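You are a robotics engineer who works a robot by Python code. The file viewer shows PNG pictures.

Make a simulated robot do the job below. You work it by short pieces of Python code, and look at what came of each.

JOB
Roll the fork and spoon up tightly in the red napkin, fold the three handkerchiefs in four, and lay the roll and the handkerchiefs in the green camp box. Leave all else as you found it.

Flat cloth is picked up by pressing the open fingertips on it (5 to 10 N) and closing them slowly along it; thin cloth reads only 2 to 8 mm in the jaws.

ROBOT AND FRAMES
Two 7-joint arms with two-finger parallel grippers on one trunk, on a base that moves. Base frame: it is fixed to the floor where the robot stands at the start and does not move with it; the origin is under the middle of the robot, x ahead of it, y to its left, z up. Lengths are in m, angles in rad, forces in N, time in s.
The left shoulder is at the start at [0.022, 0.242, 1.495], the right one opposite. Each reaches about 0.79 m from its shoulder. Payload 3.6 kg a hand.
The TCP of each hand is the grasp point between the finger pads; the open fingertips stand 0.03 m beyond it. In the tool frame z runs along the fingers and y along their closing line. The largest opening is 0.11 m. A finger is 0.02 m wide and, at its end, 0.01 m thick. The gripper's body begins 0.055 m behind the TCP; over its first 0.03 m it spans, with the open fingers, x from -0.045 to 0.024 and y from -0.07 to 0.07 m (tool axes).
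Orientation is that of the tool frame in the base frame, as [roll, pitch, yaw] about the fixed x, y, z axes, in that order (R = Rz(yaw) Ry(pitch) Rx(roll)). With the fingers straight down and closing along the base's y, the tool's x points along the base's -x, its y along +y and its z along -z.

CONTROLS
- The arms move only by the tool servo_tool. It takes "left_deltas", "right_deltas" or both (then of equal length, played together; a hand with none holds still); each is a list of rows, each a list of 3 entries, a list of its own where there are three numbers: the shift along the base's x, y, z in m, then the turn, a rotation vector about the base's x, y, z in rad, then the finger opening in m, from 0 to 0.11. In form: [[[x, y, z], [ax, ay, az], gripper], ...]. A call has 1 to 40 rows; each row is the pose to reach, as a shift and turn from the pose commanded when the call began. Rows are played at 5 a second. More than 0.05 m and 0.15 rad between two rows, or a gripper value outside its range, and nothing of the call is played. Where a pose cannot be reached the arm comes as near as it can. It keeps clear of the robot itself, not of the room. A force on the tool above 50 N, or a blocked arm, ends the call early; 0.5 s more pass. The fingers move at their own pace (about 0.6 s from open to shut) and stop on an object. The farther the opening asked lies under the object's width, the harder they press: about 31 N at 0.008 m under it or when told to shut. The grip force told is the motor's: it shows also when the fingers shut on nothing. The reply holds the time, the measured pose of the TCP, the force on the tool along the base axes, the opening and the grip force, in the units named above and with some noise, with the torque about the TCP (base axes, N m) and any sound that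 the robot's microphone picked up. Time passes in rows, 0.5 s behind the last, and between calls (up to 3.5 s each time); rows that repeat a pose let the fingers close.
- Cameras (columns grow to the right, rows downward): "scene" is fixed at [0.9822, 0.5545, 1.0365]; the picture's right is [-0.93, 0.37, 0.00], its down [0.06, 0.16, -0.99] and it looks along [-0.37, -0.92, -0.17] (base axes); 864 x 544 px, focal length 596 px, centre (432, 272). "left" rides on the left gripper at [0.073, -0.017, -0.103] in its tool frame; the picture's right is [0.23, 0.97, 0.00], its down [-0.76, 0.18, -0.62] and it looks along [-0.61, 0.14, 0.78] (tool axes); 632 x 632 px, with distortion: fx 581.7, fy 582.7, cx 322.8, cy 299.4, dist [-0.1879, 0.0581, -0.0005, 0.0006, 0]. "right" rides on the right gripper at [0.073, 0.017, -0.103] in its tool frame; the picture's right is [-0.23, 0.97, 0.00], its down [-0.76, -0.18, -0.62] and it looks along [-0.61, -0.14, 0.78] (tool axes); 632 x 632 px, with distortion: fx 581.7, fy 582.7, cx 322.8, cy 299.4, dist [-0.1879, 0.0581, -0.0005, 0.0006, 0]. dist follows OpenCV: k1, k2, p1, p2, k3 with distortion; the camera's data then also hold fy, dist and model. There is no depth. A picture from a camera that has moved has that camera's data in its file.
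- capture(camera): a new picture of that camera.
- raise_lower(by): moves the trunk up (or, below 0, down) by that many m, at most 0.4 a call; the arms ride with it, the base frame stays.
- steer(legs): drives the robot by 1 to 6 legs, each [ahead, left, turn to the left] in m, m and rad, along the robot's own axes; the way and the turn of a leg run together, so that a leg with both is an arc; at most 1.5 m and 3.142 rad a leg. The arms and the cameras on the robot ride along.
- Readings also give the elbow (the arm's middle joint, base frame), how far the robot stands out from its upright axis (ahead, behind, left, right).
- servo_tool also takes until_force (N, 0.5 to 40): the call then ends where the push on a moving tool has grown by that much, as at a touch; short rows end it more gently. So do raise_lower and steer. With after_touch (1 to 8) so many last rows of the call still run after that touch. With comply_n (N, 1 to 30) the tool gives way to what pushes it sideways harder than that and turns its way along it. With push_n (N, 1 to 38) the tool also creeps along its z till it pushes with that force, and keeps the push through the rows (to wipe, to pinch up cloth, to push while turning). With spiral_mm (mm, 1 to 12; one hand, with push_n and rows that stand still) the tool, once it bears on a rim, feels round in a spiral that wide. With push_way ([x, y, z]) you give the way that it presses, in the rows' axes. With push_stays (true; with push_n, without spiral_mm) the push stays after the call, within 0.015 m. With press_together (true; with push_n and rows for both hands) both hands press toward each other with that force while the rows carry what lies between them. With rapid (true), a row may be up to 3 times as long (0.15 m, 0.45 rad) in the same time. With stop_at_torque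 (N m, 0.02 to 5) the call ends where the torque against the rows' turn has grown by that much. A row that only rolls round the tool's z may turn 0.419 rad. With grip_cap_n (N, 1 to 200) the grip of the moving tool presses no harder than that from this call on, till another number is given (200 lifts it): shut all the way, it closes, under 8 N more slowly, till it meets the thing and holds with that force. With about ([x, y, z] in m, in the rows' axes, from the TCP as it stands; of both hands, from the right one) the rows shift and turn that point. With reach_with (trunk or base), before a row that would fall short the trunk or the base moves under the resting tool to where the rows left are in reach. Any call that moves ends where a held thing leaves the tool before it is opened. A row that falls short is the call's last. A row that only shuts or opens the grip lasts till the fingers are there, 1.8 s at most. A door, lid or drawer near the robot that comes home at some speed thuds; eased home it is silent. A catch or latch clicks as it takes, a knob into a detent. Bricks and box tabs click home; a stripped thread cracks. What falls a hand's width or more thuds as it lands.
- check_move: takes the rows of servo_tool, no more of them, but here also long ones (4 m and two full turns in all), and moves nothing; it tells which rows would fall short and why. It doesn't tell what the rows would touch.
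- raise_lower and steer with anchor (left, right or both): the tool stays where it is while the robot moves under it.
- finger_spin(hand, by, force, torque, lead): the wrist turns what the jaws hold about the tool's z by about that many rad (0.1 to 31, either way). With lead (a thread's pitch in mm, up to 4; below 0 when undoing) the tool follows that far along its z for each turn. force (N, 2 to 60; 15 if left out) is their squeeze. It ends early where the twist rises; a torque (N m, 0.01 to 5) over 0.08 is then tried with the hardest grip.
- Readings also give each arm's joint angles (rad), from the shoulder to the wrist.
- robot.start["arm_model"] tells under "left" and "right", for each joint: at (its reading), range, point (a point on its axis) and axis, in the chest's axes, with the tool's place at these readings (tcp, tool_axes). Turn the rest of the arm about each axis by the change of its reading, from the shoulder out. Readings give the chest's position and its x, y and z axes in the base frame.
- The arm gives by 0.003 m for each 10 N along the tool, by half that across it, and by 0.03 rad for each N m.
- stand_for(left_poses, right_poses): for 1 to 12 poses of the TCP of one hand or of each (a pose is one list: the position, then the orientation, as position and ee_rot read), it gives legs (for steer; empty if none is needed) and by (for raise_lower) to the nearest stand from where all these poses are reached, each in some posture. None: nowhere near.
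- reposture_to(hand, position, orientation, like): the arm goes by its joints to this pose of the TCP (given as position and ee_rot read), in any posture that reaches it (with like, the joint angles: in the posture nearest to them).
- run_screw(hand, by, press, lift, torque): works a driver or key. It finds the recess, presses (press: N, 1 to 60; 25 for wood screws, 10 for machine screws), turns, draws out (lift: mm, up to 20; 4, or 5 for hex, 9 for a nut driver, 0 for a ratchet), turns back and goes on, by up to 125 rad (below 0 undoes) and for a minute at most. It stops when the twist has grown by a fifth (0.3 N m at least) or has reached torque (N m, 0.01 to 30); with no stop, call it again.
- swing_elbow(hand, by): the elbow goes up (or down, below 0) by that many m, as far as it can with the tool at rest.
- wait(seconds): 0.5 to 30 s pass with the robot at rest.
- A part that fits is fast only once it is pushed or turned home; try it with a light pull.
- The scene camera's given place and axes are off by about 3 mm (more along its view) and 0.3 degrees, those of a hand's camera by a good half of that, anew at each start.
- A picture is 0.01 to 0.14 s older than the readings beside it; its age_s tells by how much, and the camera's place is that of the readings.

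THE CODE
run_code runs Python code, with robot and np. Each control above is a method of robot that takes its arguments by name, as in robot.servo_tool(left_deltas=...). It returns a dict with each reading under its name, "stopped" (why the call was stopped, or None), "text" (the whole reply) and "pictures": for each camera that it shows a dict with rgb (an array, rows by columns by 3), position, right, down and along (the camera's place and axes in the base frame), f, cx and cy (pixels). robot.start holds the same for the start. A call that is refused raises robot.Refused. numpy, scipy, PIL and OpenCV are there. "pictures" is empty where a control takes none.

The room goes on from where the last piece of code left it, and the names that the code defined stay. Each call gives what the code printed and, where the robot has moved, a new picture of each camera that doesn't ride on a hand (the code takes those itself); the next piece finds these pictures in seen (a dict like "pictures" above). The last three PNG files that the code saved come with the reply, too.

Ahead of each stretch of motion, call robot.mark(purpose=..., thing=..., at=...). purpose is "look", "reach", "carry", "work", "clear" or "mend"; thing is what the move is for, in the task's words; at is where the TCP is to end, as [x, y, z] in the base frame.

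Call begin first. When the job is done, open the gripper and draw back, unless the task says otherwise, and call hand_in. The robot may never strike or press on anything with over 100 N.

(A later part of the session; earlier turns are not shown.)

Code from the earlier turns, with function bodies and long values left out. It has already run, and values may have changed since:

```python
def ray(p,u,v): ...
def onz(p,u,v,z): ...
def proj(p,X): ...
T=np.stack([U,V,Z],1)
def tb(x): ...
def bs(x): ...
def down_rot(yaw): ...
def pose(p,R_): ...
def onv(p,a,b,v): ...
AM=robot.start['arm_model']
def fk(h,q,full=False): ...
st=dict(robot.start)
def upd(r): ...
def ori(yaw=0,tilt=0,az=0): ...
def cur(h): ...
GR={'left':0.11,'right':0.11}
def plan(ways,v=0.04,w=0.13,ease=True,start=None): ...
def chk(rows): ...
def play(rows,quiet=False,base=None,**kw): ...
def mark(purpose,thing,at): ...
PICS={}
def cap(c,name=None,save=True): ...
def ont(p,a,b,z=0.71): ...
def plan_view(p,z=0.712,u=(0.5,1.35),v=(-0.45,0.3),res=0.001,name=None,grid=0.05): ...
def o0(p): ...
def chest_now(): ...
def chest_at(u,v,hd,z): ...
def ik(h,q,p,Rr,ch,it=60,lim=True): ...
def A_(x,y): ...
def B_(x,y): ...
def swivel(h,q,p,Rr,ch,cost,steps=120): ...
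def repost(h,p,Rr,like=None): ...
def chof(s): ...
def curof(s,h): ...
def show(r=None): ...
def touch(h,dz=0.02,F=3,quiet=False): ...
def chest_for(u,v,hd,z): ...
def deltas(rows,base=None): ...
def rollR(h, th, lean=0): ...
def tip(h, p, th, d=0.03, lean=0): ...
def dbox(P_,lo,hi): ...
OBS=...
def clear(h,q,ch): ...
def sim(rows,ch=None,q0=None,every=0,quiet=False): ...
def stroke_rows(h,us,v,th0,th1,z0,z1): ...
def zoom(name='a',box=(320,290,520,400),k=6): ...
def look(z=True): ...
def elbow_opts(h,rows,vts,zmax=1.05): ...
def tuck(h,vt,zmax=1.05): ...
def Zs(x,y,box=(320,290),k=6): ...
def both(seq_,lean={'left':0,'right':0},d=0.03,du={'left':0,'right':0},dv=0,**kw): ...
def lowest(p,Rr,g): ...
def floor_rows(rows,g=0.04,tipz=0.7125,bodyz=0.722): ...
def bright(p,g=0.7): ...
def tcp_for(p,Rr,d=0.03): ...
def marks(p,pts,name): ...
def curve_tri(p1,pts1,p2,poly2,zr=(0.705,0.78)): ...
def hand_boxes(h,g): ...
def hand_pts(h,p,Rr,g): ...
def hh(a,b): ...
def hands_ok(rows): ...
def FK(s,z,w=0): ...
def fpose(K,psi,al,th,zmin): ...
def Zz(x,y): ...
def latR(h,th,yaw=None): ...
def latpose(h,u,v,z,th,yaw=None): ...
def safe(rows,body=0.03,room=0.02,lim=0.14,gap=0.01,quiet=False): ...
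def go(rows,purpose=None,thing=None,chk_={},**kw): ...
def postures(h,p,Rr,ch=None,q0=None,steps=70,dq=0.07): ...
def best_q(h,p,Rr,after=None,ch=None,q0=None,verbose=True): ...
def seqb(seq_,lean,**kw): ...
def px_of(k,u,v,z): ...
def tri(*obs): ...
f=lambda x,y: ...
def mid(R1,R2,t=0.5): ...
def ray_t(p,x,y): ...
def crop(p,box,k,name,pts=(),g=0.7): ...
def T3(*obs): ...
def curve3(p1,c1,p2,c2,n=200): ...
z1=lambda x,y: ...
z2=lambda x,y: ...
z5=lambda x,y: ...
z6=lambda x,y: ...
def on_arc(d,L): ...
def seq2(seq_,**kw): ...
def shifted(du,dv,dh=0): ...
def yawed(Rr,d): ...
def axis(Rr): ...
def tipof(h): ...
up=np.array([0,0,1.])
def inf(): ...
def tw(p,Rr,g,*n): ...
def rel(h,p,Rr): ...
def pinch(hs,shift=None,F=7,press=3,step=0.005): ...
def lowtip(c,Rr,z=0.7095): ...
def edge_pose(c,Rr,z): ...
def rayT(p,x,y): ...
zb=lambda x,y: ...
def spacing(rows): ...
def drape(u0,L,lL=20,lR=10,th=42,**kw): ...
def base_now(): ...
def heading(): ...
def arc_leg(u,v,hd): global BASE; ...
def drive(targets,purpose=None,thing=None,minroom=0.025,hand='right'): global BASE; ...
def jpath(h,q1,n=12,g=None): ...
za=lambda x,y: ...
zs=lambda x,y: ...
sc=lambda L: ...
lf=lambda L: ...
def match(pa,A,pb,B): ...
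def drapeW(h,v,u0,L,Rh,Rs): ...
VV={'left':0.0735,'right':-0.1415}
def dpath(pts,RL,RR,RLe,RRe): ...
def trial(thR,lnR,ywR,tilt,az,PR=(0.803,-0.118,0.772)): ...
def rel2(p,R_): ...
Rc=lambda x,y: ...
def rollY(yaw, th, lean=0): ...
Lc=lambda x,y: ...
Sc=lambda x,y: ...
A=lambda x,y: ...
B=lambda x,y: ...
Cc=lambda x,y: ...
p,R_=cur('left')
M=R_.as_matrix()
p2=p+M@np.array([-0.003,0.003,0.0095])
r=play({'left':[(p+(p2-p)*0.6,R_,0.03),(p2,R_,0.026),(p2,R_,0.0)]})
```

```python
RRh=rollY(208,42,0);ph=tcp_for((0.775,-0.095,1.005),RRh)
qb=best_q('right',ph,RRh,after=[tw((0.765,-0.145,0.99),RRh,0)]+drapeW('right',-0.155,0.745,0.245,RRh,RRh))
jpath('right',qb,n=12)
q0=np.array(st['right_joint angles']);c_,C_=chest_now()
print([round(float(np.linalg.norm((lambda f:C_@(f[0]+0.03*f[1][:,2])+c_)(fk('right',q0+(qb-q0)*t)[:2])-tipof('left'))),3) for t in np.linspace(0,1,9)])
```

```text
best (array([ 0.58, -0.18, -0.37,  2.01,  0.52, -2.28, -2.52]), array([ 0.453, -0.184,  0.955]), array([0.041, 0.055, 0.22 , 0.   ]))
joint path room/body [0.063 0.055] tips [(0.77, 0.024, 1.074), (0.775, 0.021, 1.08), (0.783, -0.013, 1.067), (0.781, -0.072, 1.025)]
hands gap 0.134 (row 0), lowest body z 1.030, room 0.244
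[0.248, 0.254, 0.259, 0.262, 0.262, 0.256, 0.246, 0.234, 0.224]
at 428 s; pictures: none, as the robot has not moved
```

```python
RL0=rollR('left',40,6);Rl=cur('left')[1]
r=go(plan({'left':[tw((0.757,0.085,0.895),mid(Rl,RL0,0.45),0,5)]},w=0.11),'work','yellow handkerchief')
print([round(float(np.linalg.norm((lambda f:C_@(f[0]+0.03*f[1][:,2])+c_)(fk('right',q0+(qb-q0)*t)[:2])-tipof('left'))),3) for t in np.linspace(0,1,9)])
w_=jpath('right',qb)
if r and min(w_)>0.04:
    mark('work','yellow handkerchief',ph);repost('right',ph,RRh,qb)
    RL0=rollR('left',40,6)
    rows=plan({'left':[tw((0.765,0.085,0.99),RL0,0,6)],'right':[tw((0.768,-0.14,0.992),RRh,0,6)]},w=0.11);print(spacing(rows))
    r=go(rows,'work','yellow handkerchief')
    look(False);zoom('c',(280,130,500,400),4)
```

```text
left q [ 0.8   0.43 -0.7   1.64  1.49 -1.65 -0.49] err 0.0000 elbow [0.469 0.346 1.004] room 0.137 body 0.142 limit 0.63
hands gap 0.092 (row 4), lowest body z 0.851, room 0.065
  >> left joints allow a turn about the tool's z of: [2.443, -3.491]
l [0.7494 0.1001 0.9212] z [ 0.25 -0.48 -0.84] x [ 0.16  0.88 -0.45] w 0.0015 g 30.7 F [-0.1 -0.   0. ] elb [0.467 0.342 1.003] q [ 0.79  0.41 -0.68  1.65  1.49 -1.67 -0.5 ]
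r [0.7525 0.0041 1.087 ] z [ 0.65  0.14 -0.74] x [0.08 0.96 0.25] w 0.0015 g 31.1 F [ 0.4  0.7 -0.4] elb [ 0.593 -0.289  1.119] q [ 1.33  0.22 -1.13  1.86  1.33 -2.14 -2.46]
t 429.4 base [ 0.223 -0.021] 3.1 chest [ 0.265 -0.019  1.22 ] cx [ 0.992  0.05  -0.12 ]
[0.186, 0.188, 0.191, 0.195, 0.198, 0.199, 0.2, 0.203, 0.212]
joint path room/body [0.063 0.055] tips [(0.77, 0.024, 1.074), (0.775, 0.02, 1.081), (0.783, -0.013, 1.068), (0.781, -0.072, 1.027)]
hands gap 0.084 (row 1), lowest body z 1.031, room 0.244
  >> the right forearm leant on something, up to 15 N
  >> stopped (right hand): the arm was blocked (forearm on something outside); the commanded pose is now the measured one
l [0.7492 0.1002 0.9214] z [ 0.25 -0.48 -0.84] x [ 0.16  0.88 -0.46] w 0.0015 g 31.4 F [0.2 0.2 0.2] elb [0.467 0.342 1.003] q [ 0.79  0.42 -0.68  1.64  1.49 -1.68 -0.5 ]
r [ 0.7554 -0.0874  1.0309] z [ 0.67  0.01 -0.74] x [0.62 0.53 0.57] w 0.0015 g 31.1 F [ 0.6  0.7 -0.2] elb [ 0.556 -0.35   1.068] q [ 1.11  0.42 -1.06  2.    1.2  -2.18 -1.76]
t 430.9 base [ 0.223 -0.021] 3.1 chest [ 0.265 -0.019  1.22 ] cx [ 0.992  0.05  -0.12 ]
[0.205, 0.205, 0.207, 0.211, 0.217, 0.225]
left q [ 0.91  0.37 -0.85  1.99  1.08 -2.03  0.01] err 0.0000 elbow [0.494 0.327 1.021] room 0.150 body 0.166 limit 0.52
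right q [ 1.03  0.58 -1.02  2.1   1.15 -2.09 -1.77] err 0.0002 elbow [ 0.53  -0.399  1.062] room -0.067 body 0.183 limit 0.42
NOT SAFE right (np.float64(0.0002), np.float64(-0.067), np.float64(0.183), np.float64(0.42))
hands gap 0.108 (row 3), lowest body z 0.947, room 0.166
at 432 s; pictures: scene, l.png, r.png, c.png
```

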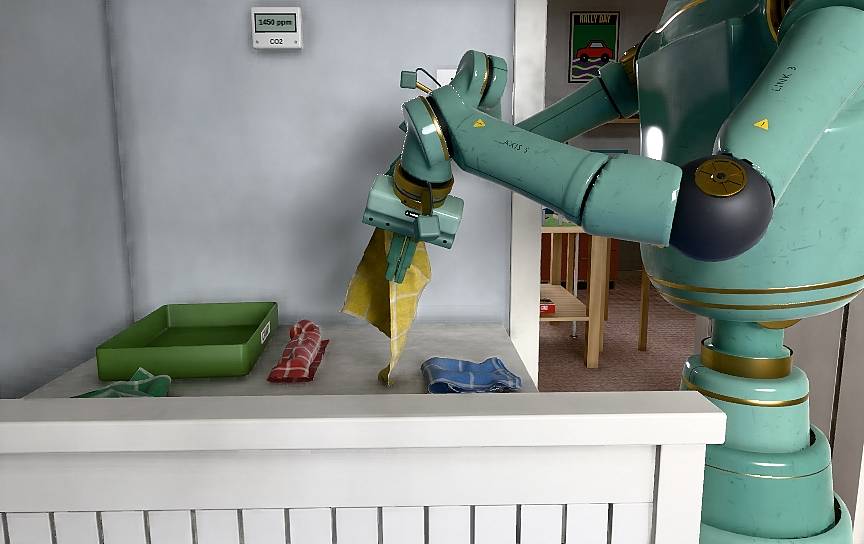

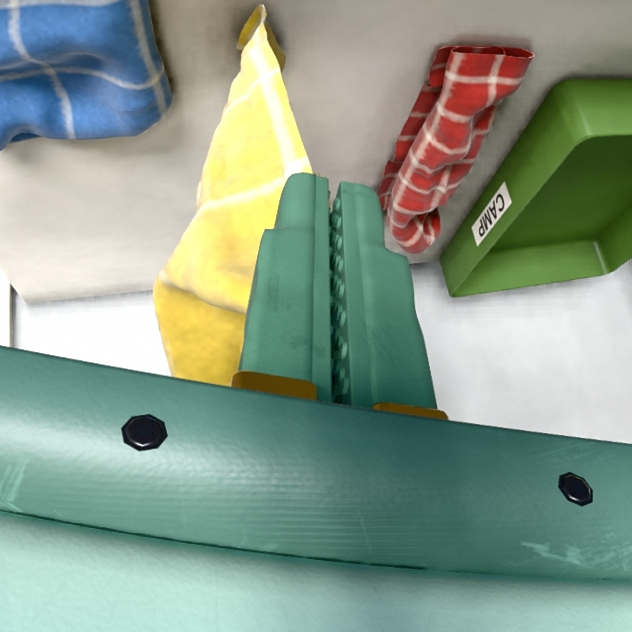

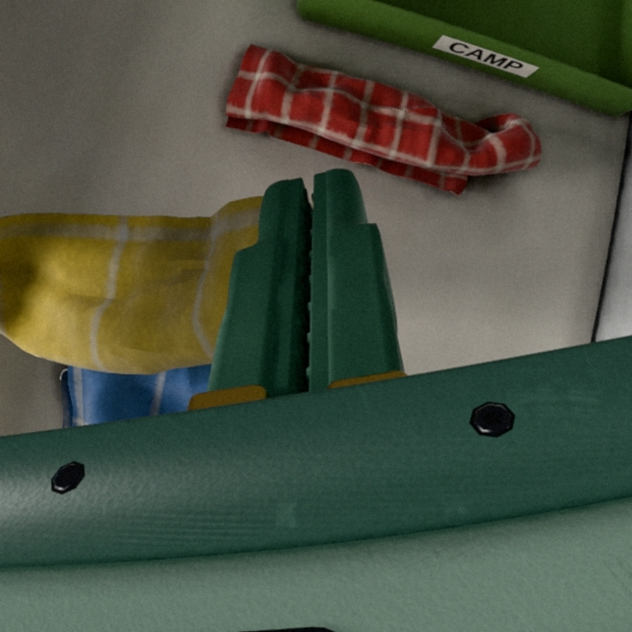

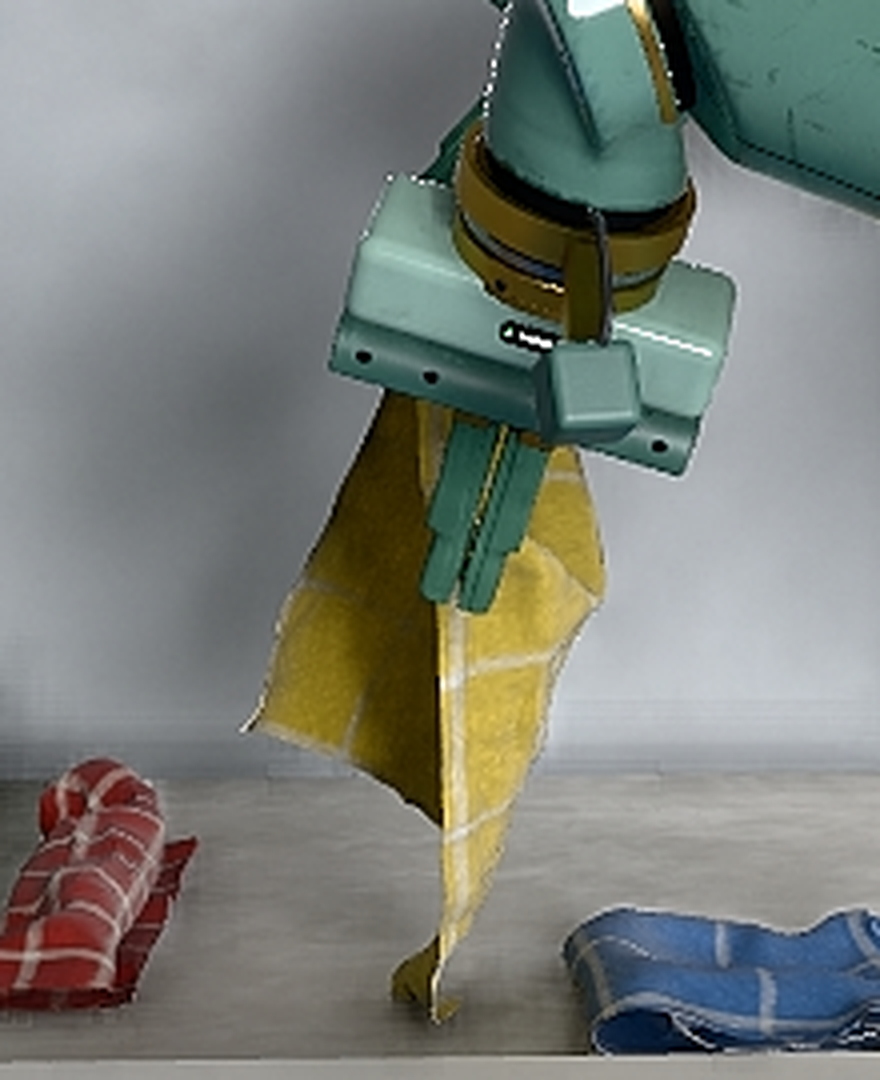

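```python
import inspect, datetime
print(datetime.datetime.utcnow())
show()
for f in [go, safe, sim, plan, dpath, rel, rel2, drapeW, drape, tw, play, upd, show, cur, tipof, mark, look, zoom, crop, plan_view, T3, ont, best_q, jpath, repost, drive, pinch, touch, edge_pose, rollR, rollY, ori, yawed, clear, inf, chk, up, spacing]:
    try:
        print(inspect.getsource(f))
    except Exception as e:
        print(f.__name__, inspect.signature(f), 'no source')
```

```text
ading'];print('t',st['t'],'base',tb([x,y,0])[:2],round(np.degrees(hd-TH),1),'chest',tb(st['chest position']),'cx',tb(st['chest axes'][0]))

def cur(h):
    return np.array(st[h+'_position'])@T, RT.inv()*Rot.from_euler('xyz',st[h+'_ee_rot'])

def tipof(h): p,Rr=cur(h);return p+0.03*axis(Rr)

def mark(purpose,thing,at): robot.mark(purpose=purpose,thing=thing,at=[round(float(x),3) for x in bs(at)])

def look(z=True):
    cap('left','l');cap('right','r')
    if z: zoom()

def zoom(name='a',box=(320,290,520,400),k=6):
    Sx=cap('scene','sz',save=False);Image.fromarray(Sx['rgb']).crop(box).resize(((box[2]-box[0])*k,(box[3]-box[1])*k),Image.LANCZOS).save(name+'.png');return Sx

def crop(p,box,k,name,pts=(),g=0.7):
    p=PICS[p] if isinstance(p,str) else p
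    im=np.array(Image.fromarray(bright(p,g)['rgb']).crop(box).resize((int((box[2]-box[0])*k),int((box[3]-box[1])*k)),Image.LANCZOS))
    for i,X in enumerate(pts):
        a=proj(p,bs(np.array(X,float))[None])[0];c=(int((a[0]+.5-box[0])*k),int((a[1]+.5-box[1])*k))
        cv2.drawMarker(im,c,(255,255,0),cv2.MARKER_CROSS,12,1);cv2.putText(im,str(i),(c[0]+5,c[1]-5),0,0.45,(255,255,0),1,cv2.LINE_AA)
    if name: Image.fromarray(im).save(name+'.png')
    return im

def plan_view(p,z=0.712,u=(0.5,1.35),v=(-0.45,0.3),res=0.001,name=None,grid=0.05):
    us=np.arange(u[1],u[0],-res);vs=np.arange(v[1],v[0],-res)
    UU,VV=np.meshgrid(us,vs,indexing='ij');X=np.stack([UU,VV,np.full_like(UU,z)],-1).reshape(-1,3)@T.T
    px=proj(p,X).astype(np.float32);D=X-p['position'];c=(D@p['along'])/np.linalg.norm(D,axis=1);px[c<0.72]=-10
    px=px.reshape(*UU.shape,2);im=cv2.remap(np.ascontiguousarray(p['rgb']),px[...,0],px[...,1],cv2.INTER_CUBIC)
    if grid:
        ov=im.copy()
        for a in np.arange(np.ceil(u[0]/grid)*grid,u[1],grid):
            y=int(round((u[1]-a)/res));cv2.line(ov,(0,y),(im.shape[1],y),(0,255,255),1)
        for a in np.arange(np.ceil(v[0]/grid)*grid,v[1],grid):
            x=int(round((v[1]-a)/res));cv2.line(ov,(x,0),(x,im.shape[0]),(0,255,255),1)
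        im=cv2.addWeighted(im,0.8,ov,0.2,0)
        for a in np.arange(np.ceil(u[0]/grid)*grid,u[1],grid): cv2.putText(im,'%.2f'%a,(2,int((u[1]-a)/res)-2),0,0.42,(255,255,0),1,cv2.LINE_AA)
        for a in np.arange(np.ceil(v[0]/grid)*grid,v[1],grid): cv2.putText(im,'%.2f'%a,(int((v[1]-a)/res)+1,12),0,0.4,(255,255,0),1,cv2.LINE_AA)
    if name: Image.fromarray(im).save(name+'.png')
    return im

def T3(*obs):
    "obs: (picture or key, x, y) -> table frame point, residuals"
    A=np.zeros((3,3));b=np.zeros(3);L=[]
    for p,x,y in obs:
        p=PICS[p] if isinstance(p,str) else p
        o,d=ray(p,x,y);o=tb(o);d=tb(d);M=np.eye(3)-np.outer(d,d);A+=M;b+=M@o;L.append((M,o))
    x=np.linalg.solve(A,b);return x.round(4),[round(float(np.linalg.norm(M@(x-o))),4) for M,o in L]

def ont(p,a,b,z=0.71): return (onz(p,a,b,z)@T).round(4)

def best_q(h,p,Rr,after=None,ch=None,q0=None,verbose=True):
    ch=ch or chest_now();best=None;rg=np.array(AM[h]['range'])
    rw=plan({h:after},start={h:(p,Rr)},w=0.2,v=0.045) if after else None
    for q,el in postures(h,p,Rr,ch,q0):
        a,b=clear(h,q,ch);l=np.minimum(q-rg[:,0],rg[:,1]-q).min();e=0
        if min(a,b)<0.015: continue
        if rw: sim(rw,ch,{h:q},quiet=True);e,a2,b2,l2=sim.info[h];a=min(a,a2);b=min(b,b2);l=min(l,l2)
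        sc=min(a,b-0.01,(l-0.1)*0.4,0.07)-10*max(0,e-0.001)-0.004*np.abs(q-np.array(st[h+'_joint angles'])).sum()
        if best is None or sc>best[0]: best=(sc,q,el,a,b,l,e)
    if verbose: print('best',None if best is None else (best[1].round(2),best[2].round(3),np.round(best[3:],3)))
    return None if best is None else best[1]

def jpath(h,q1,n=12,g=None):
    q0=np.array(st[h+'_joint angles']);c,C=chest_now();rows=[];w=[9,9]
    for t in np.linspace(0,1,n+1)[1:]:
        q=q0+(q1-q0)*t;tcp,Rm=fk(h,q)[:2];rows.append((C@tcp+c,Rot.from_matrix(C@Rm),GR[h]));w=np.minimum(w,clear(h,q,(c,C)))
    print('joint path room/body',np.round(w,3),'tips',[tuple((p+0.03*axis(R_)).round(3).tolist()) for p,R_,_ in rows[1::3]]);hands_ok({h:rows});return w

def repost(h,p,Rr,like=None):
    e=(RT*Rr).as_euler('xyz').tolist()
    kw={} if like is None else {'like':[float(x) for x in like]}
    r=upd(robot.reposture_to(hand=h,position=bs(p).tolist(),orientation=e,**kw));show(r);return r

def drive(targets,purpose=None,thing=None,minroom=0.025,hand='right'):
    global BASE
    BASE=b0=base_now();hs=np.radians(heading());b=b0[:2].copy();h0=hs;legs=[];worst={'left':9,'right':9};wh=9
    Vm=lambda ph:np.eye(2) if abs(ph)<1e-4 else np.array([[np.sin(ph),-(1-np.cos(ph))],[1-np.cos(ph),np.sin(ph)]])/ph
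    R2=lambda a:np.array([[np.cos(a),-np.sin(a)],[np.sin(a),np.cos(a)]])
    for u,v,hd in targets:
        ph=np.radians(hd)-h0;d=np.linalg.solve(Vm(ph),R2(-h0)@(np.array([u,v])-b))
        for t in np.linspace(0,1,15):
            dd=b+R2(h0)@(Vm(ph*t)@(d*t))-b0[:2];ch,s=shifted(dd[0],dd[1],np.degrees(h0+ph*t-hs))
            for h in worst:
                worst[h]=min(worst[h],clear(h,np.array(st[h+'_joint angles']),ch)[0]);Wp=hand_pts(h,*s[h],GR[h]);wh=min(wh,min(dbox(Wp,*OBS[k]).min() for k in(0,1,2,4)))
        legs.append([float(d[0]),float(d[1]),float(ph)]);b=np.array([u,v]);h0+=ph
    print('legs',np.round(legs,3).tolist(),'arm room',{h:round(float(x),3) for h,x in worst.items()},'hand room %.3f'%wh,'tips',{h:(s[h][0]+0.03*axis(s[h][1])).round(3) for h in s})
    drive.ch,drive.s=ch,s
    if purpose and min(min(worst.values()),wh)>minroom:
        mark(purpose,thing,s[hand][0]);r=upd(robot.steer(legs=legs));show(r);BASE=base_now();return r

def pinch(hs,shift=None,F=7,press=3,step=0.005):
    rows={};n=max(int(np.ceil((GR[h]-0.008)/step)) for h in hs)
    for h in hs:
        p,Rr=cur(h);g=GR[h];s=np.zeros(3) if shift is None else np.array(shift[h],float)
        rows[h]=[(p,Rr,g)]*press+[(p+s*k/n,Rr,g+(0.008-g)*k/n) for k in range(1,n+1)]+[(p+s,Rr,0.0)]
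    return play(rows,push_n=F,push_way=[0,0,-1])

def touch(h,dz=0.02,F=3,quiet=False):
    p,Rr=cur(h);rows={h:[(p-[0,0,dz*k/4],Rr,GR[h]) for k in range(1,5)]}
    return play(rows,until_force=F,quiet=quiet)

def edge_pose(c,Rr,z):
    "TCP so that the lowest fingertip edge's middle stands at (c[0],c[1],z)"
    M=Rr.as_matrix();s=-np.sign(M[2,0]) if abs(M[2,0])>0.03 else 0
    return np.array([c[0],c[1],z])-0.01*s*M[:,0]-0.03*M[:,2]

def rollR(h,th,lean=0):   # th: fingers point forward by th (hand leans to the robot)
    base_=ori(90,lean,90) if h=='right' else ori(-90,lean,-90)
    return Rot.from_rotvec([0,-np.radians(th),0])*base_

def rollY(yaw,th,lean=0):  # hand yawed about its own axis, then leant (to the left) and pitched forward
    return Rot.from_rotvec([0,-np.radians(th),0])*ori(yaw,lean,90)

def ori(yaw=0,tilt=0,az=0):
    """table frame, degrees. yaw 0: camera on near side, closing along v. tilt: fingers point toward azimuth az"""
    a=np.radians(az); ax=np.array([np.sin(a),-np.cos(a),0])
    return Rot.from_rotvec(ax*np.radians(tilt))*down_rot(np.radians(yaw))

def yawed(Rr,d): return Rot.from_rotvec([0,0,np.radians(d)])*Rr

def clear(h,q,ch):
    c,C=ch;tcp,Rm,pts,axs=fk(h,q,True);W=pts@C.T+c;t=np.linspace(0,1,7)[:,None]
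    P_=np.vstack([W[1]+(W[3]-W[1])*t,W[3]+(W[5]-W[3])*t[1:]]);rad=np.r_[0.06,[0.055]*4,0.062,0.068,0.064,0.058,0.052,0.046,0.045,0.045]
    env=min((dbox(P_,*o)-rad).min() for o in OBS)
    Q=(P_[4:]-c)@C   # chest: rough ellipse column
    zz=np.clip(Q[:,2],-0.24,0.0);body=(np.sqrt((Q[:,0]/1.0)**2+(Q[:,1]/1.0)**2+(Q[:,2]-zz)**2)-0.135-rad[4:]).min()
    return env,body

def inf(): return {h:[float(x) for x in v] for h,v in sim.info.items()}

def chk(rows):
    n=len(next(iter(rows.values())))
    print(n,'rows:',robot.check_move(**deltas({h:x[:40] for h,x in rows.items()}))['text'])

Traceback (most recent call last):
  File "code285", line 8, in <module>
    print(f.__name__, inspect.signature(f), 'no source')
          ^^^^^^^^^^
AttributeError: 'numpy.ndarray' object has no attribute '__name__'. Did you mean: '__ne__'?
at 432 s; pictures: none, as the robot has not moved
```

```python
show()
```

```text
l [0.7492 0.1002 0.9214] z [ 0.25 -0.48 -0.84] x [ 0.16  0.88 -0.46] w 0.0015 g 31.4 F [0.2 0.2 0.2] elb [0.467 0.342 1.003] q [ 0.79  0.42 -0.68  1.64  1.49 -1.68 -0.5 ]
r [ 0.7554 -0.0874  1.0309] z [ 0.67  0.01 -0.74] x [0.62 0.53 0.57] w 0.0015 g 31.1 F [ 0.6  0.7 -0.2] elb [ 0.556 -0.35   1.068] q [ 1.11  0.42 -1.06  2.    1.2  -2.18 -1.76]
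t 430.9 base [ 0.223 -0.021] 3.1 chest [ 0.265 -0.019  1.22 ] cx [ 0.992  0.05  -0.12 ]
at 432 s; pictures: none, as the robot has not moved
```

```python
print(OBS, VV, GR)
look()
zoom('a',(250,200,620,420),3)
```

```text
[([0.46, -0.6, 0], [0.53, -0.4, 2]), ([0.5, -0.6, 0], [1.5, -0.416, 2]), ([0.41, 0.228, 0], [1.4, 0.295, 0.793]), ([0.54, -0.41, 0.6], [1.31, 0.23, 0.709]), ([1.34, -1, 0], [1.5, 1, 2]), ([0.6, -0.43, 1.15], [0.69, -0.4, 1.25])] {'left': 0.0735, 'right': -0.1415} {'left': 0.0, 'right': 0.0}
at 436 s; pictures: l.png, r.png, a.png
```

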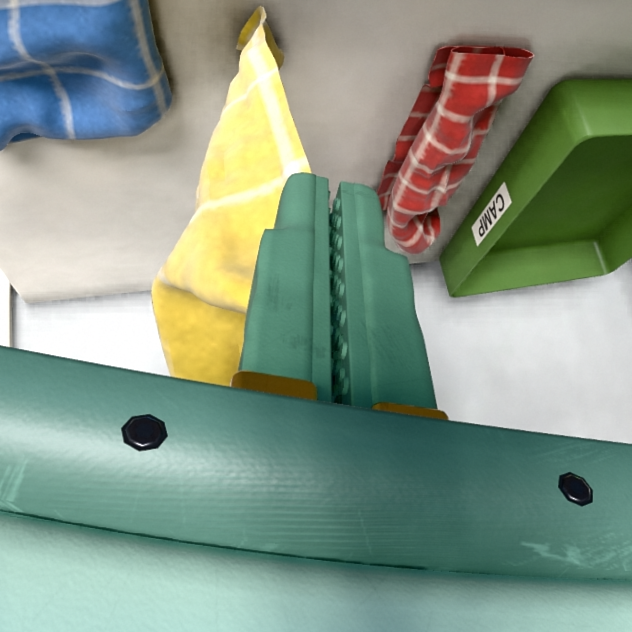

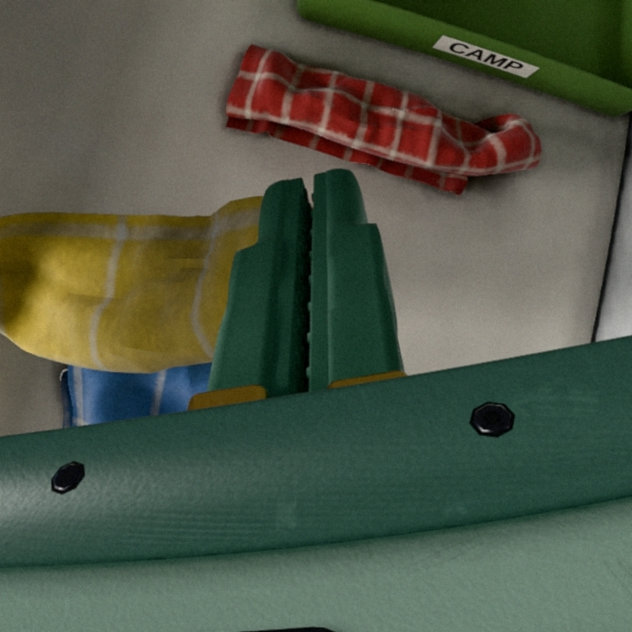

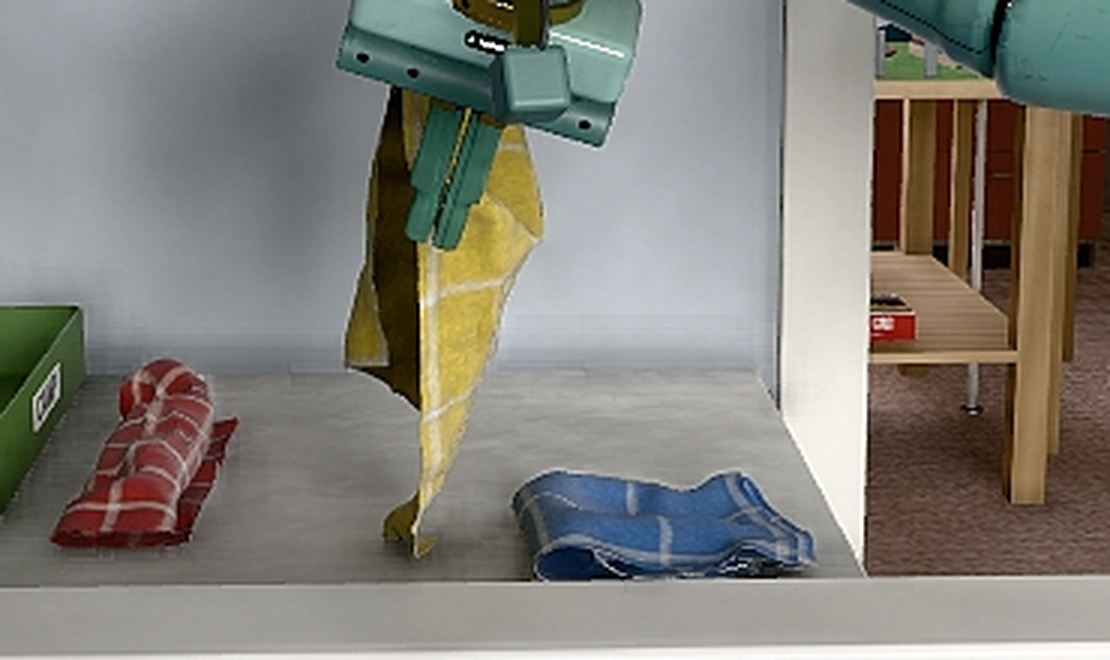

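```python
ch=chest_now()
P=postures('right',*cur('right'))
for i,(q,el) in enumerate(P):
    if i%3==0:
        rg=np.array(AM['right']['range'])
        print(i,q.round(2),el.round(3),np.round(clear('right',q,ch),3),round(np.minimum(q-rg[:,0],rg[:,1]-q).min(),2))
print(np.array(AM['right']['range']).round(2).tolist())
```

```text
0 [ 1.11  0.42 -1.06  2.    1.19 -2.18 -1.76] [ 0.556 -0.351  1.068] [-0.012  0.18 ] 0.52
3 [ 1.23  0.47 -1.19  2.    1.23 -2.09 -1.71] [ 0.567 -0.363  1.097] [-0.016  0.189] 0.52
6 [ 1.34  0.5  -1.33  2.    1.25 -2.   -1.66] [ 0.575 -0.371  1.126] [-0.023  0.193] 0.52
9 [ 1.46  0.52 -1.46  2.    1.27 -1.91 -1.61] [ 0.581 -0.375  1.156] [-0.037  0.193] 0.52
12 [ 1.58  0.53 -1.6   2.    1.28 -1.81 -1.58] [ 0.586 -0.376  1.186] [-0.04   0.193] 0.52
15 [ 1.7   0.52 -1.73  2.    1.29 -1.71 -1.54] [ 0.588 -0.374  1.216] [-0.039  0.193] 0.52
18 [ 1.82  0.49 -1.87  2.    1.3  -1.6  -1.5 ] [ 0.589 -0.367  1.246] [-0.034  0.193] 0.52
21 [ 1.93  0.46 -1.99  2.    1.3  -1.49 -1.47] [ 0.589 -0.358  1.275] [-0.017  0.192] 0.52
24 [ 2.04  0.4  -2.12  2.    1.29 -1.38 -1.43] [ 0.586 -0.344  1.304] [0.004 0.186] 0.45
27 [ 2.14  0.34 -2.24  2.    1.29 -1.26 -1.39] [ 0.581 -0.327  1.331] [0.021 0.178] 0.33
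30 [ 2.23  0.26 -2.35  2.    1.27 -1.13 -1.35] [ 0.573 -0.306  1.357] [0.036 0.169] 0.22
33 [ 2.31  0.18 -2.45  2.    1.25 -1.01 -1.3 ] [ 0.564 -0.282  1.379] [0.055 0.157] 0.11
36 [ 2.38  0.08 -2.55  2.    1.22 -0.88 -1.24] [ 0.553 -0.255  1.398] [0.079 0.144] 0.02
39 [ 1.04  0.38 -0.98  2.    1.16 -2.23 -1.81] [ 0.549 -0.34   1.05 ] [-0.005  0.172] 0.52
42 [ 0.94  0.31 -0.86  2.    1.1  -2.3  -1.89] [ 0.535 -0.321  1.024] [0.011 0.158] 0.52
45 [ 0.85  0.23 -0.75  2.    1.03 -2.34 -1.99] [ 0.521 -0.299  1.003] [0.033 0.141] 0.52
48 [ 0.78  0.14 -0.65  2.    0.94 -2.37 -2.1 ] [ 0.506 -0.275  0.985] [0.057 0.123] 0.49
51 [ 0.71  0.05 -0.57  2.    0.84 -2.37 -2.22] [ 0.492 -0.25   0.973] [0.082 0.105] 0.45
54 [ 0.66 -0.04 -0.49  2.    0.73 -2.35 -2.35] [ 0.478 -0.225  0.964] [0.107 0.086] 0.36
57 [ 0.62 -0.12 -0.43  2.    0.62 -2.31 -2.48] [ 0.465 -0.2    0.96 ] [0.129 0.068] 0.28
60 [ 0.58 -0.21 -0.37  2.    0.51 -2.27 -2.61] [ 0.452 -0.176  0.959] [0.146 0.051] 0.19
63 [ 0.55 -0.3  -0.31  2.    0.39 -2.21 -2.74] [ 0.441 -0.152  0.961] [0.156 0.034] 0.11
66 [ 0.53 -0.38 -0.25  2.    0.28 -2.15 -2.86] [ 0.429 -0.129  0.965] [0.156 0.015] 0.02
[[-1.15, 2.97], [-0.4, 2.57], [-2.57, 2.57], [0.03, 2.51], [-2.86, 2.86], [-2.86, 2.86], [-3.0, 3.0]]
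at 436 s; pictures: none, as the robot has not moved
```

```python
mark('mend','right elbow clear of the wall',cur('right')[0])
r=upd(robot.swing_elbow(hand='right',by=-0.10));show(r)
print(clear('right',np.array(st['right_joint angles']),chest_now()))
```

```text
l [0.7493 0.1    0.9213] z [ 0.25 -0.48 -0.84] x [ 0.16  0.88 -0.46] w 0.0015 g 31.0 F [ 0.2 -0.2  0.4] elb [0.467 0.342 1.003] q [ 0.79  0.41 -0.68  1.64  1.49 -1.67 -0.5 ]
r [ 0.7557 -0.0878  1.0307] z [ 0.67  0.01 -0.74] x [0.62 0.53 0.57] w 0.0015 g 31.1 F [ 0.5  0.7 -0.3] elb [ 0.492 -0.251  0.973] q [ 0.72  0.05 -0.57  2.    0.84 -2.37 -2.22]
t 437.4 base [ 0.223 -0.021] 3.1 chest [ 0.265 -0.019  1.22 ] cx [ 0.992  0.05  -0.12 ]
(np.float64(0.08129131055555072), np.float64(0.10518349229081148))
at 437 s; pictures: scene
```

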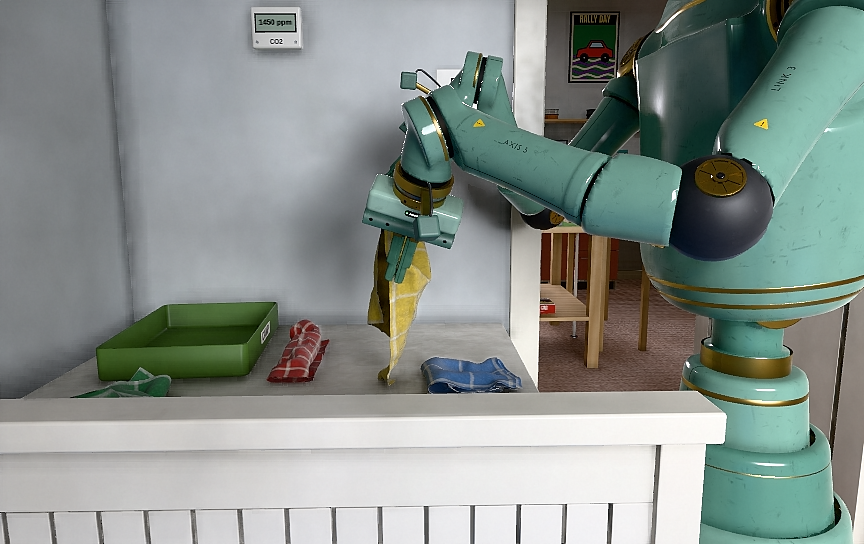

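```python
RL0=rollR('left',40,6);RRh=rollY(208,42,0)
rows=plan({'left':[tw((0.760,0.085,0.985),RL0,0,6)],'right':[tw((0.763,-0.140,0.985),RRh,0,6)]})
print(spacing(rows));safe(rows)
q1=sim(rows,quiet=True)
VV={'left':0.085,'right':-0.148}
s0={h:(rows[h][-1][0],rows[h][-1][1]) for h in rows}
for RRe in (rollY(208,45,0),rollY(200,48,0),rollY(190,50,0)):
    pts=[(0.736,0.965,4),(0.748,0.941,3),(0.783,0.924,3),(0.852,0.852,6),(0.853,0.825,3),(0.797,0.762,5),(0.765,0.726,3)]
    W={h:[tw((u,VV[h],z),Re if i>=len(pts)-2 else Rh,0,n) for i,(u,z,n) in enumerate(pts)] for h,Rh,Re in (('left',RL0,rollR('left',45,5)),('right',RRh,RRe))}
    r2=plan(W,start=s0);sim(r2,q0=q1);hands_ok(r2)
```

```text
[0.205, 0.205, 0.207, 0.211, 0.217, 0.225]
left q [ 0.89  0.38 -0.85  2.01  1.07 -2.03  0.02] err 0.0000 elbow [0.489 0.329 1.018] room 0.150 body 0.165 limit 0.50
right q [ 0.6   0.19 -0.5   2.11  0.84 -2.29 -2.22] err 0.0002 elbow [ 0.465 -0.295  0.956] room 0.037 body 0.107 limit 0.40
hands gap 0.107 (row 3), lowest body z 0.946, room 0.165
left q [ 0.59  0.33 -1.1   1.43  0.18 -1.04 -0.16] err 0.0002 elbow [0.418 0.308 0.954] room 0.074 body 0.135 limit 0.43
right q [ 0.4   0.36 -0.84  1.54  0.1  -1.15 -2.27] err 0.0002 elbow [ 0.404 -0.344  0.936] room -0.003 body 0.118 limit 0.31
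hands gap 0.114 (row 0), lowest body z 0.733, room 0.029
left q [ 0.59  0.33 -1.1   1.43  0.18 -1.04 -0.16] err 0.0002 elbow [0.418 0.308 0.954] room 0.074 body 0.135 limit 0.43
right q [ 0.36  0.34 -0.8   1.53 -0.01 -1.09 -2.14] err 0.0002 elbow [ 0.391 -0.339  0.93 ] room -0.002 body 0.118 limit 0.31
hands gap 0.114 (row 0), lowest body z 0.733, room 0.029
left q [ 0.59  0.33 -1.1   1.43  0.18 -1.04 -0.16] err 0.0002 elbow [0.418 0.308 0.954] room 0.074 body 0.135 limit 0.43
right q [ 0.31  0.31 -0.74  1.53 -0.09 -1.04 -2.01] err 0.0002 elbow [ 0.379 -0.33   0.924] room -0.002 body 0.117 limit 0.31
hands gap 0.114 (row 0), lowest body z 0.733, room 0.029
at 437 s; pictures: none, as the robot has not moved
```

```python
def drape_rows(pts,RL,RR,RLe,RRe,start=None,ne=2):
    W={h:[tw((u,VV[h],z),Re if i>=len(pts)-ne else Rh,0,n) for i,(u,z,n) in enumerate(pts)] for h,Rh,Re in (('left',RL,RLe),('right',RR,RRe))}
    return plan(W,start=start)
P=postures('right',*s0['right'],q0=q1['right'])
for q,el in P:
    if -0.3<el[1]<-0.15 and el[2]<1.0:
        r2=drape_rows(pts,RL0,RRh,rollR('left',45,5),rollY(208,45,0),s0)
        sim({'right':r2['right']},q0={'right':q},quiet=True);print(q.round(2),el.round(3),np.round(clear('right',q,ch),3),inf())
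```

```text
[ 0.6   0.19 -0.5   2.11  0.84 -2.29 -2.22] [ 0.465 -0.295  0.956] [0.038 0.12 ] {'right': [0.0002, -0.003, 0.118, 0.31]}
[ 0.58  0.15 -0.48  2.11  0.81 -2.29 -2.27] [ 0.461 -0.285  0.952] [0.047 0.113] {'right': [0.0002, 0.002, 0.111, 0.31]}
[ 0.57  0.12 -0.45  2.11  0.78 -2.29 -2.31] [ 0.456 -0.276  0.949] [0.057 0.106] {'right': [0.0002, 0.007, 0.104, 0.31]}
[ 0.55  0.09 -0.42  2.11  0.75 -2.28 -2.35] [ 0.452 -0.266  0.946] [0.066 0.099] {'right': [0.0002, 0.012, 0.097, 0.31]}
[ 0.54  0.05 -0.4   2.11  0.72 -2.28 -2.4 ] [ 0.448 -0.257  0.943] [0.076 0.093] {'right': [0.0002, 0.017, 0.09, 0.31]}
[ 0.52  0.02 -0.38  2.11  0.68 -2.27 -2.44] [ 0.444 -0.247  0.942] [0.086 0.086] {'right': [0.0002, 0.023, 0.083, 0.31]}
[ 0.51 -0.01 -0.35  2.11  0.65 -2.26 -2.48] [ 0.44  -0.238  0.94 ] [0.096 0.08 ] {'right': [0.0002, 0.029, 0.077, 0.31]}
[ 0.5  -0.05 -0.33  2.11  0.62 -2.25 -2.53] [ 0.437 -0.229  0.939] [0.105 0.073] {'right': [0.0002, 0.035, 0.07, 0.31]}
[ 0.49 -0.08 -0.31  2.11  0.58 -2.24 -2.57] [ 0.433 -0.219  0.938] [0.115 0.067] {'right': [0.0002, 0.041, 0.063, 0.31]}
[ 0.48 -0.11 -0.29  2.11  0.55 -2.22 -2.62] [ 0.429 -0.21   0.938] [0.125 0.06 ] {'right': [0.0002, 0.048, 0.056, 0.3]}
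[ 0.47 -0.14 -0.27  2.11  0.52 -2.21 -2.66] [ 0.426 -0.201  0.938] [0.134 0.054] {'right': [0.0002, 0.055, 0.049, 0.26]}
[ 0.46 -0.17 -0.25  2.11  0.48 -2.19 -2.71] [ 0.423 -0.192  0.939] [0.144 0.048] {'right': [0.0002, 0.062, 0.041, 0.23]}
[ 0.45 -0.21 -0.23  2.11  0.45 -2.18 -2.75] [ 0.42  -0.183  0.94 ] [0.151 0.041] {'right': [0.0002, 0.069, 0.033, 0.2]}
[ 0.45 -0.24 -0.21  2.11  0.41 -2.16 -2.8 ] [ 0.416 -0.174  0.941] [0.155 0.033] {'right': [0.0002, 0.077, 0.025, 0.17]}
[ 0.44 -0.27 -0.19  2.11  0.38 -2.14 -2.84] [ 0.413 -0.165  0.943] [0.156 0.026] {'right': [0.0002, 0.084, 0.017, 0.13]}
[ 0.43 -0.3  -0.17  2.11  0.35 -2.12 -2.88] [ 0.411 -0.156  0.945] [0.156 0.019] {'right': [0.0002, 0.092, 0.008, 0.1]}
at 437 s; pictures: none, as the robot has not moved
```

```python
rows=plan({'left':[tw((0.760,0.085,0.985),RL0,0,5)]})
r=go(rows,'work','yellow handkerchief: spread it between the hands')
if r is not None and not r['stopped']:
    pR=tcp_for((0.763,-0.135,0.985),RRh)
    rows=plan({'right':[(pR,RRh,0,5)]})
    if safe(rows):
        qq=ik('right',np.array([0.49,-0.09,-0.31,2.11,0.58,-2.24,-2.57]),pR,RRh,chest_now())[0];print(qq.round(2))
        w=jpath('right',qq)
        if min(w)>0.03:
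            mark('work','yellow handkerchief: spread it between the hands',pR)
            r=repost('right',pR,RRh,qq)
look();zoom('a',(250,170,620,420),3)
```

```text
left q [ 0.89  0.38 -0.86  2.01  1.07 -2.03  0.02] err 0.0000 elbow [0.489 0.329 1.018] room 0.150 body 0.166 limit 0.50
hands gap 0.060 (row 4), lowest body z 0.948, room 0.168
  >> left joints allow a turn about the tool's z of: [3.316, -2.269]
l [0.7401 0.0887 1.0068] z [ 0.64 -0.1  -0.76] x [ 0.07  0.99 -0.08] w 0.0015 g 30.9 F [ 0.2 -0.2  0.3] elb [0.489 0.33  1.019] q [ 0.9   0.38 -0.86  2.01  1.07 -2.02  0.02]
r [ 0.7557 -0.087   1.0311] z [ 0.67  0.02 -0.74] x [0.62 0.53 0.57] w 0.0015 g 30.6 F [ 0.5  0.7 -0.5] elb [ 0.492 -0.251  0.973] q [ 0.72  0.06 -0.57  2.    0.84 -2.37 -2.22]
t 439.5 base [ 0.223 -0.021] 3.1 chest [ 0.265 -0.019  1.22 ] cx [ 0.992  0.05  -0.12 ]
right q [ 0.61  0.18 -0.51  2.1   0.84 -2.29 -2.22] err 0.0000 elbow [ 0.466 -0.291  0.956] room 0.041 body 0.108 limit 0.41
hands gap 0.069 (row 0), lowest body z 1.010, room 0.204
[ 0.49 -0.09 -0.32  2.1   0.57 -2.24 -2.57]
joint path room/body [0.084 0.065] tips [(0.774, -0.092, 1.008), (0.772, -0.101, 1.003), (0.769, -0.114, 0.997), (0.765, -0.129, 0.988)]
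hands gap 0.063 (row 0), lowest body z 1.010, room 0.204
l [0.7403 0.0889 1.0067] z [ 0.64 -0.1  -0.76] x [ 0.07  0.99 -0.08] w 0.0015 g 30.5 F [0.2 0.2 0.1] elb [0.489 0.33  1.018] q [ 0.9   0.38 -0.86  2.01  1.07 -2.02  0.02]
r [ 0.7432 -0.1349  1.0079] z [ 0.67 -0.   -0.74] x [0.65 0.47 0.59] w 0.0015 g 31.5 F [ 0.6  1.  -0.3] elb [ 0.436 -0.222  0.94 ] q [ 0.5  -0.07 -0.33  2.1   0.6  -2.25 -2.54]
t 440.6 base [ 0.223 -0.021] 3.1 chest [ 0.265 -0.019  1.22 ] cx [ 0.992  0.05  -0.12 ]
at 441 s; pictures: scene, l.png, r.png, a.png
```

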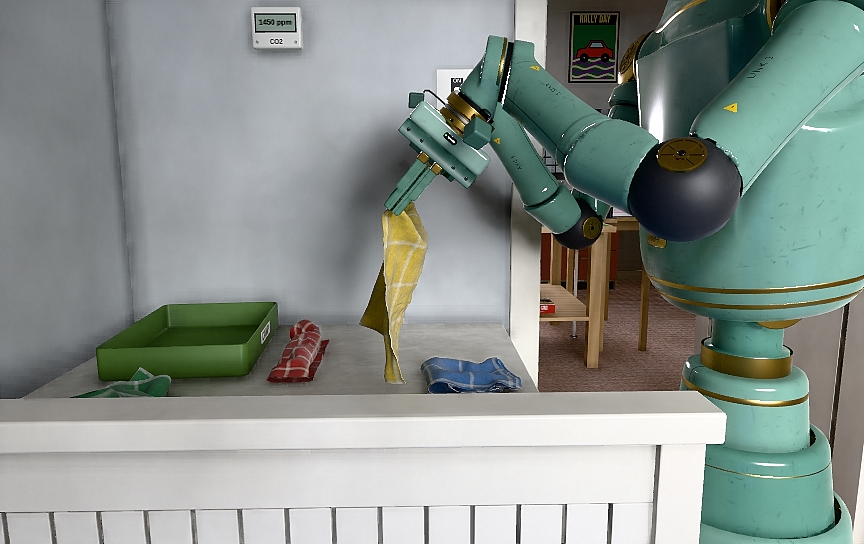

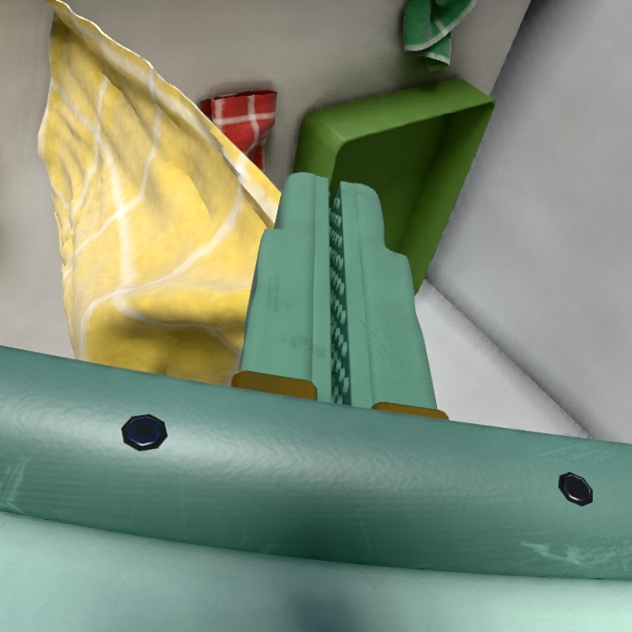

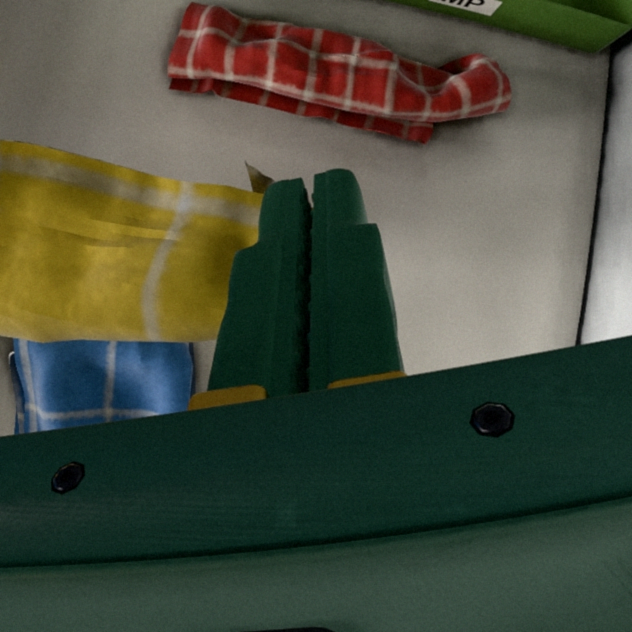

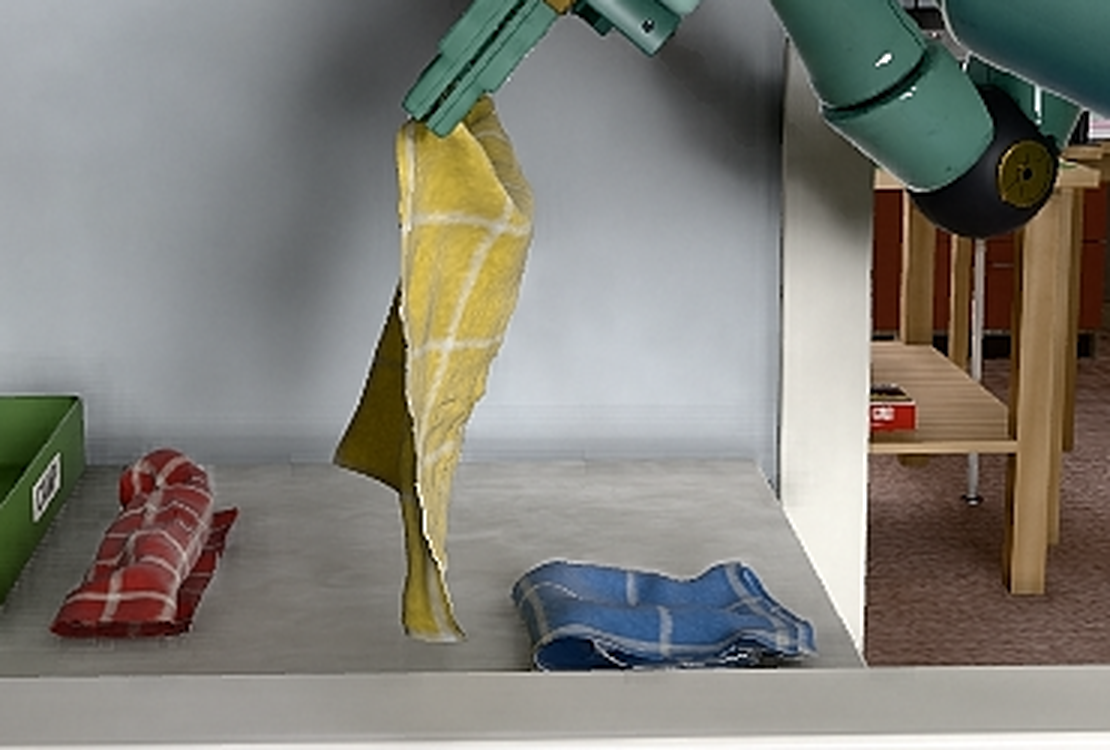

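```python
Z=lambda x,y,box=(250,170),k=3:(box[0]+x/k-0.5+0.5/k*0,box[1]+y/k-0.5)
print('RB',T3(('sz',*Z(335,462)),('r',247,162)))
print('LB',T3(('sz',*Z(465,637)),('l',52,2)),T3(('sz',*Z(405,635)),('l',52,2)))
for p in [(402,218),(412,347),(420,465),(440,560),(465,637),(405,635)]:
    print(p,onv(PICS['sz'],*Z(*p),0.08).round(3))
print(PICS['sz']['position']@T)
crop('l',(0,0,340,400),3,'b');crop('r',(0,100,340,440),3,'c',g=0.55)
zoom('a',(340,190,450,400),5)
```

```text
RB (array([ 0.8258, -0.1115,  0.7831]), [0.0029, 0.0029])
LB (array([0.7568, 0.0563, 0.7443]), [0.0108, 0.0108]) (array([0.7725, 0.0525, 0.7398]), [0.0029, 0.0029])
(402, 218) [0.772 0.08  0.943]
(412, 347) [0.768 0.08  0.885]
(420, 465) [0.765 0.08  0.831]
(440, 560) [0.757 0.08  0.786]
(465, 637) [0.746 0.08  0.749]
(405, 635) [0.773 0.08  0.751]
[0.72580943 0.86335842 1.0365    ]
at 444 s; pictures: b.png, c.png, a.png
```

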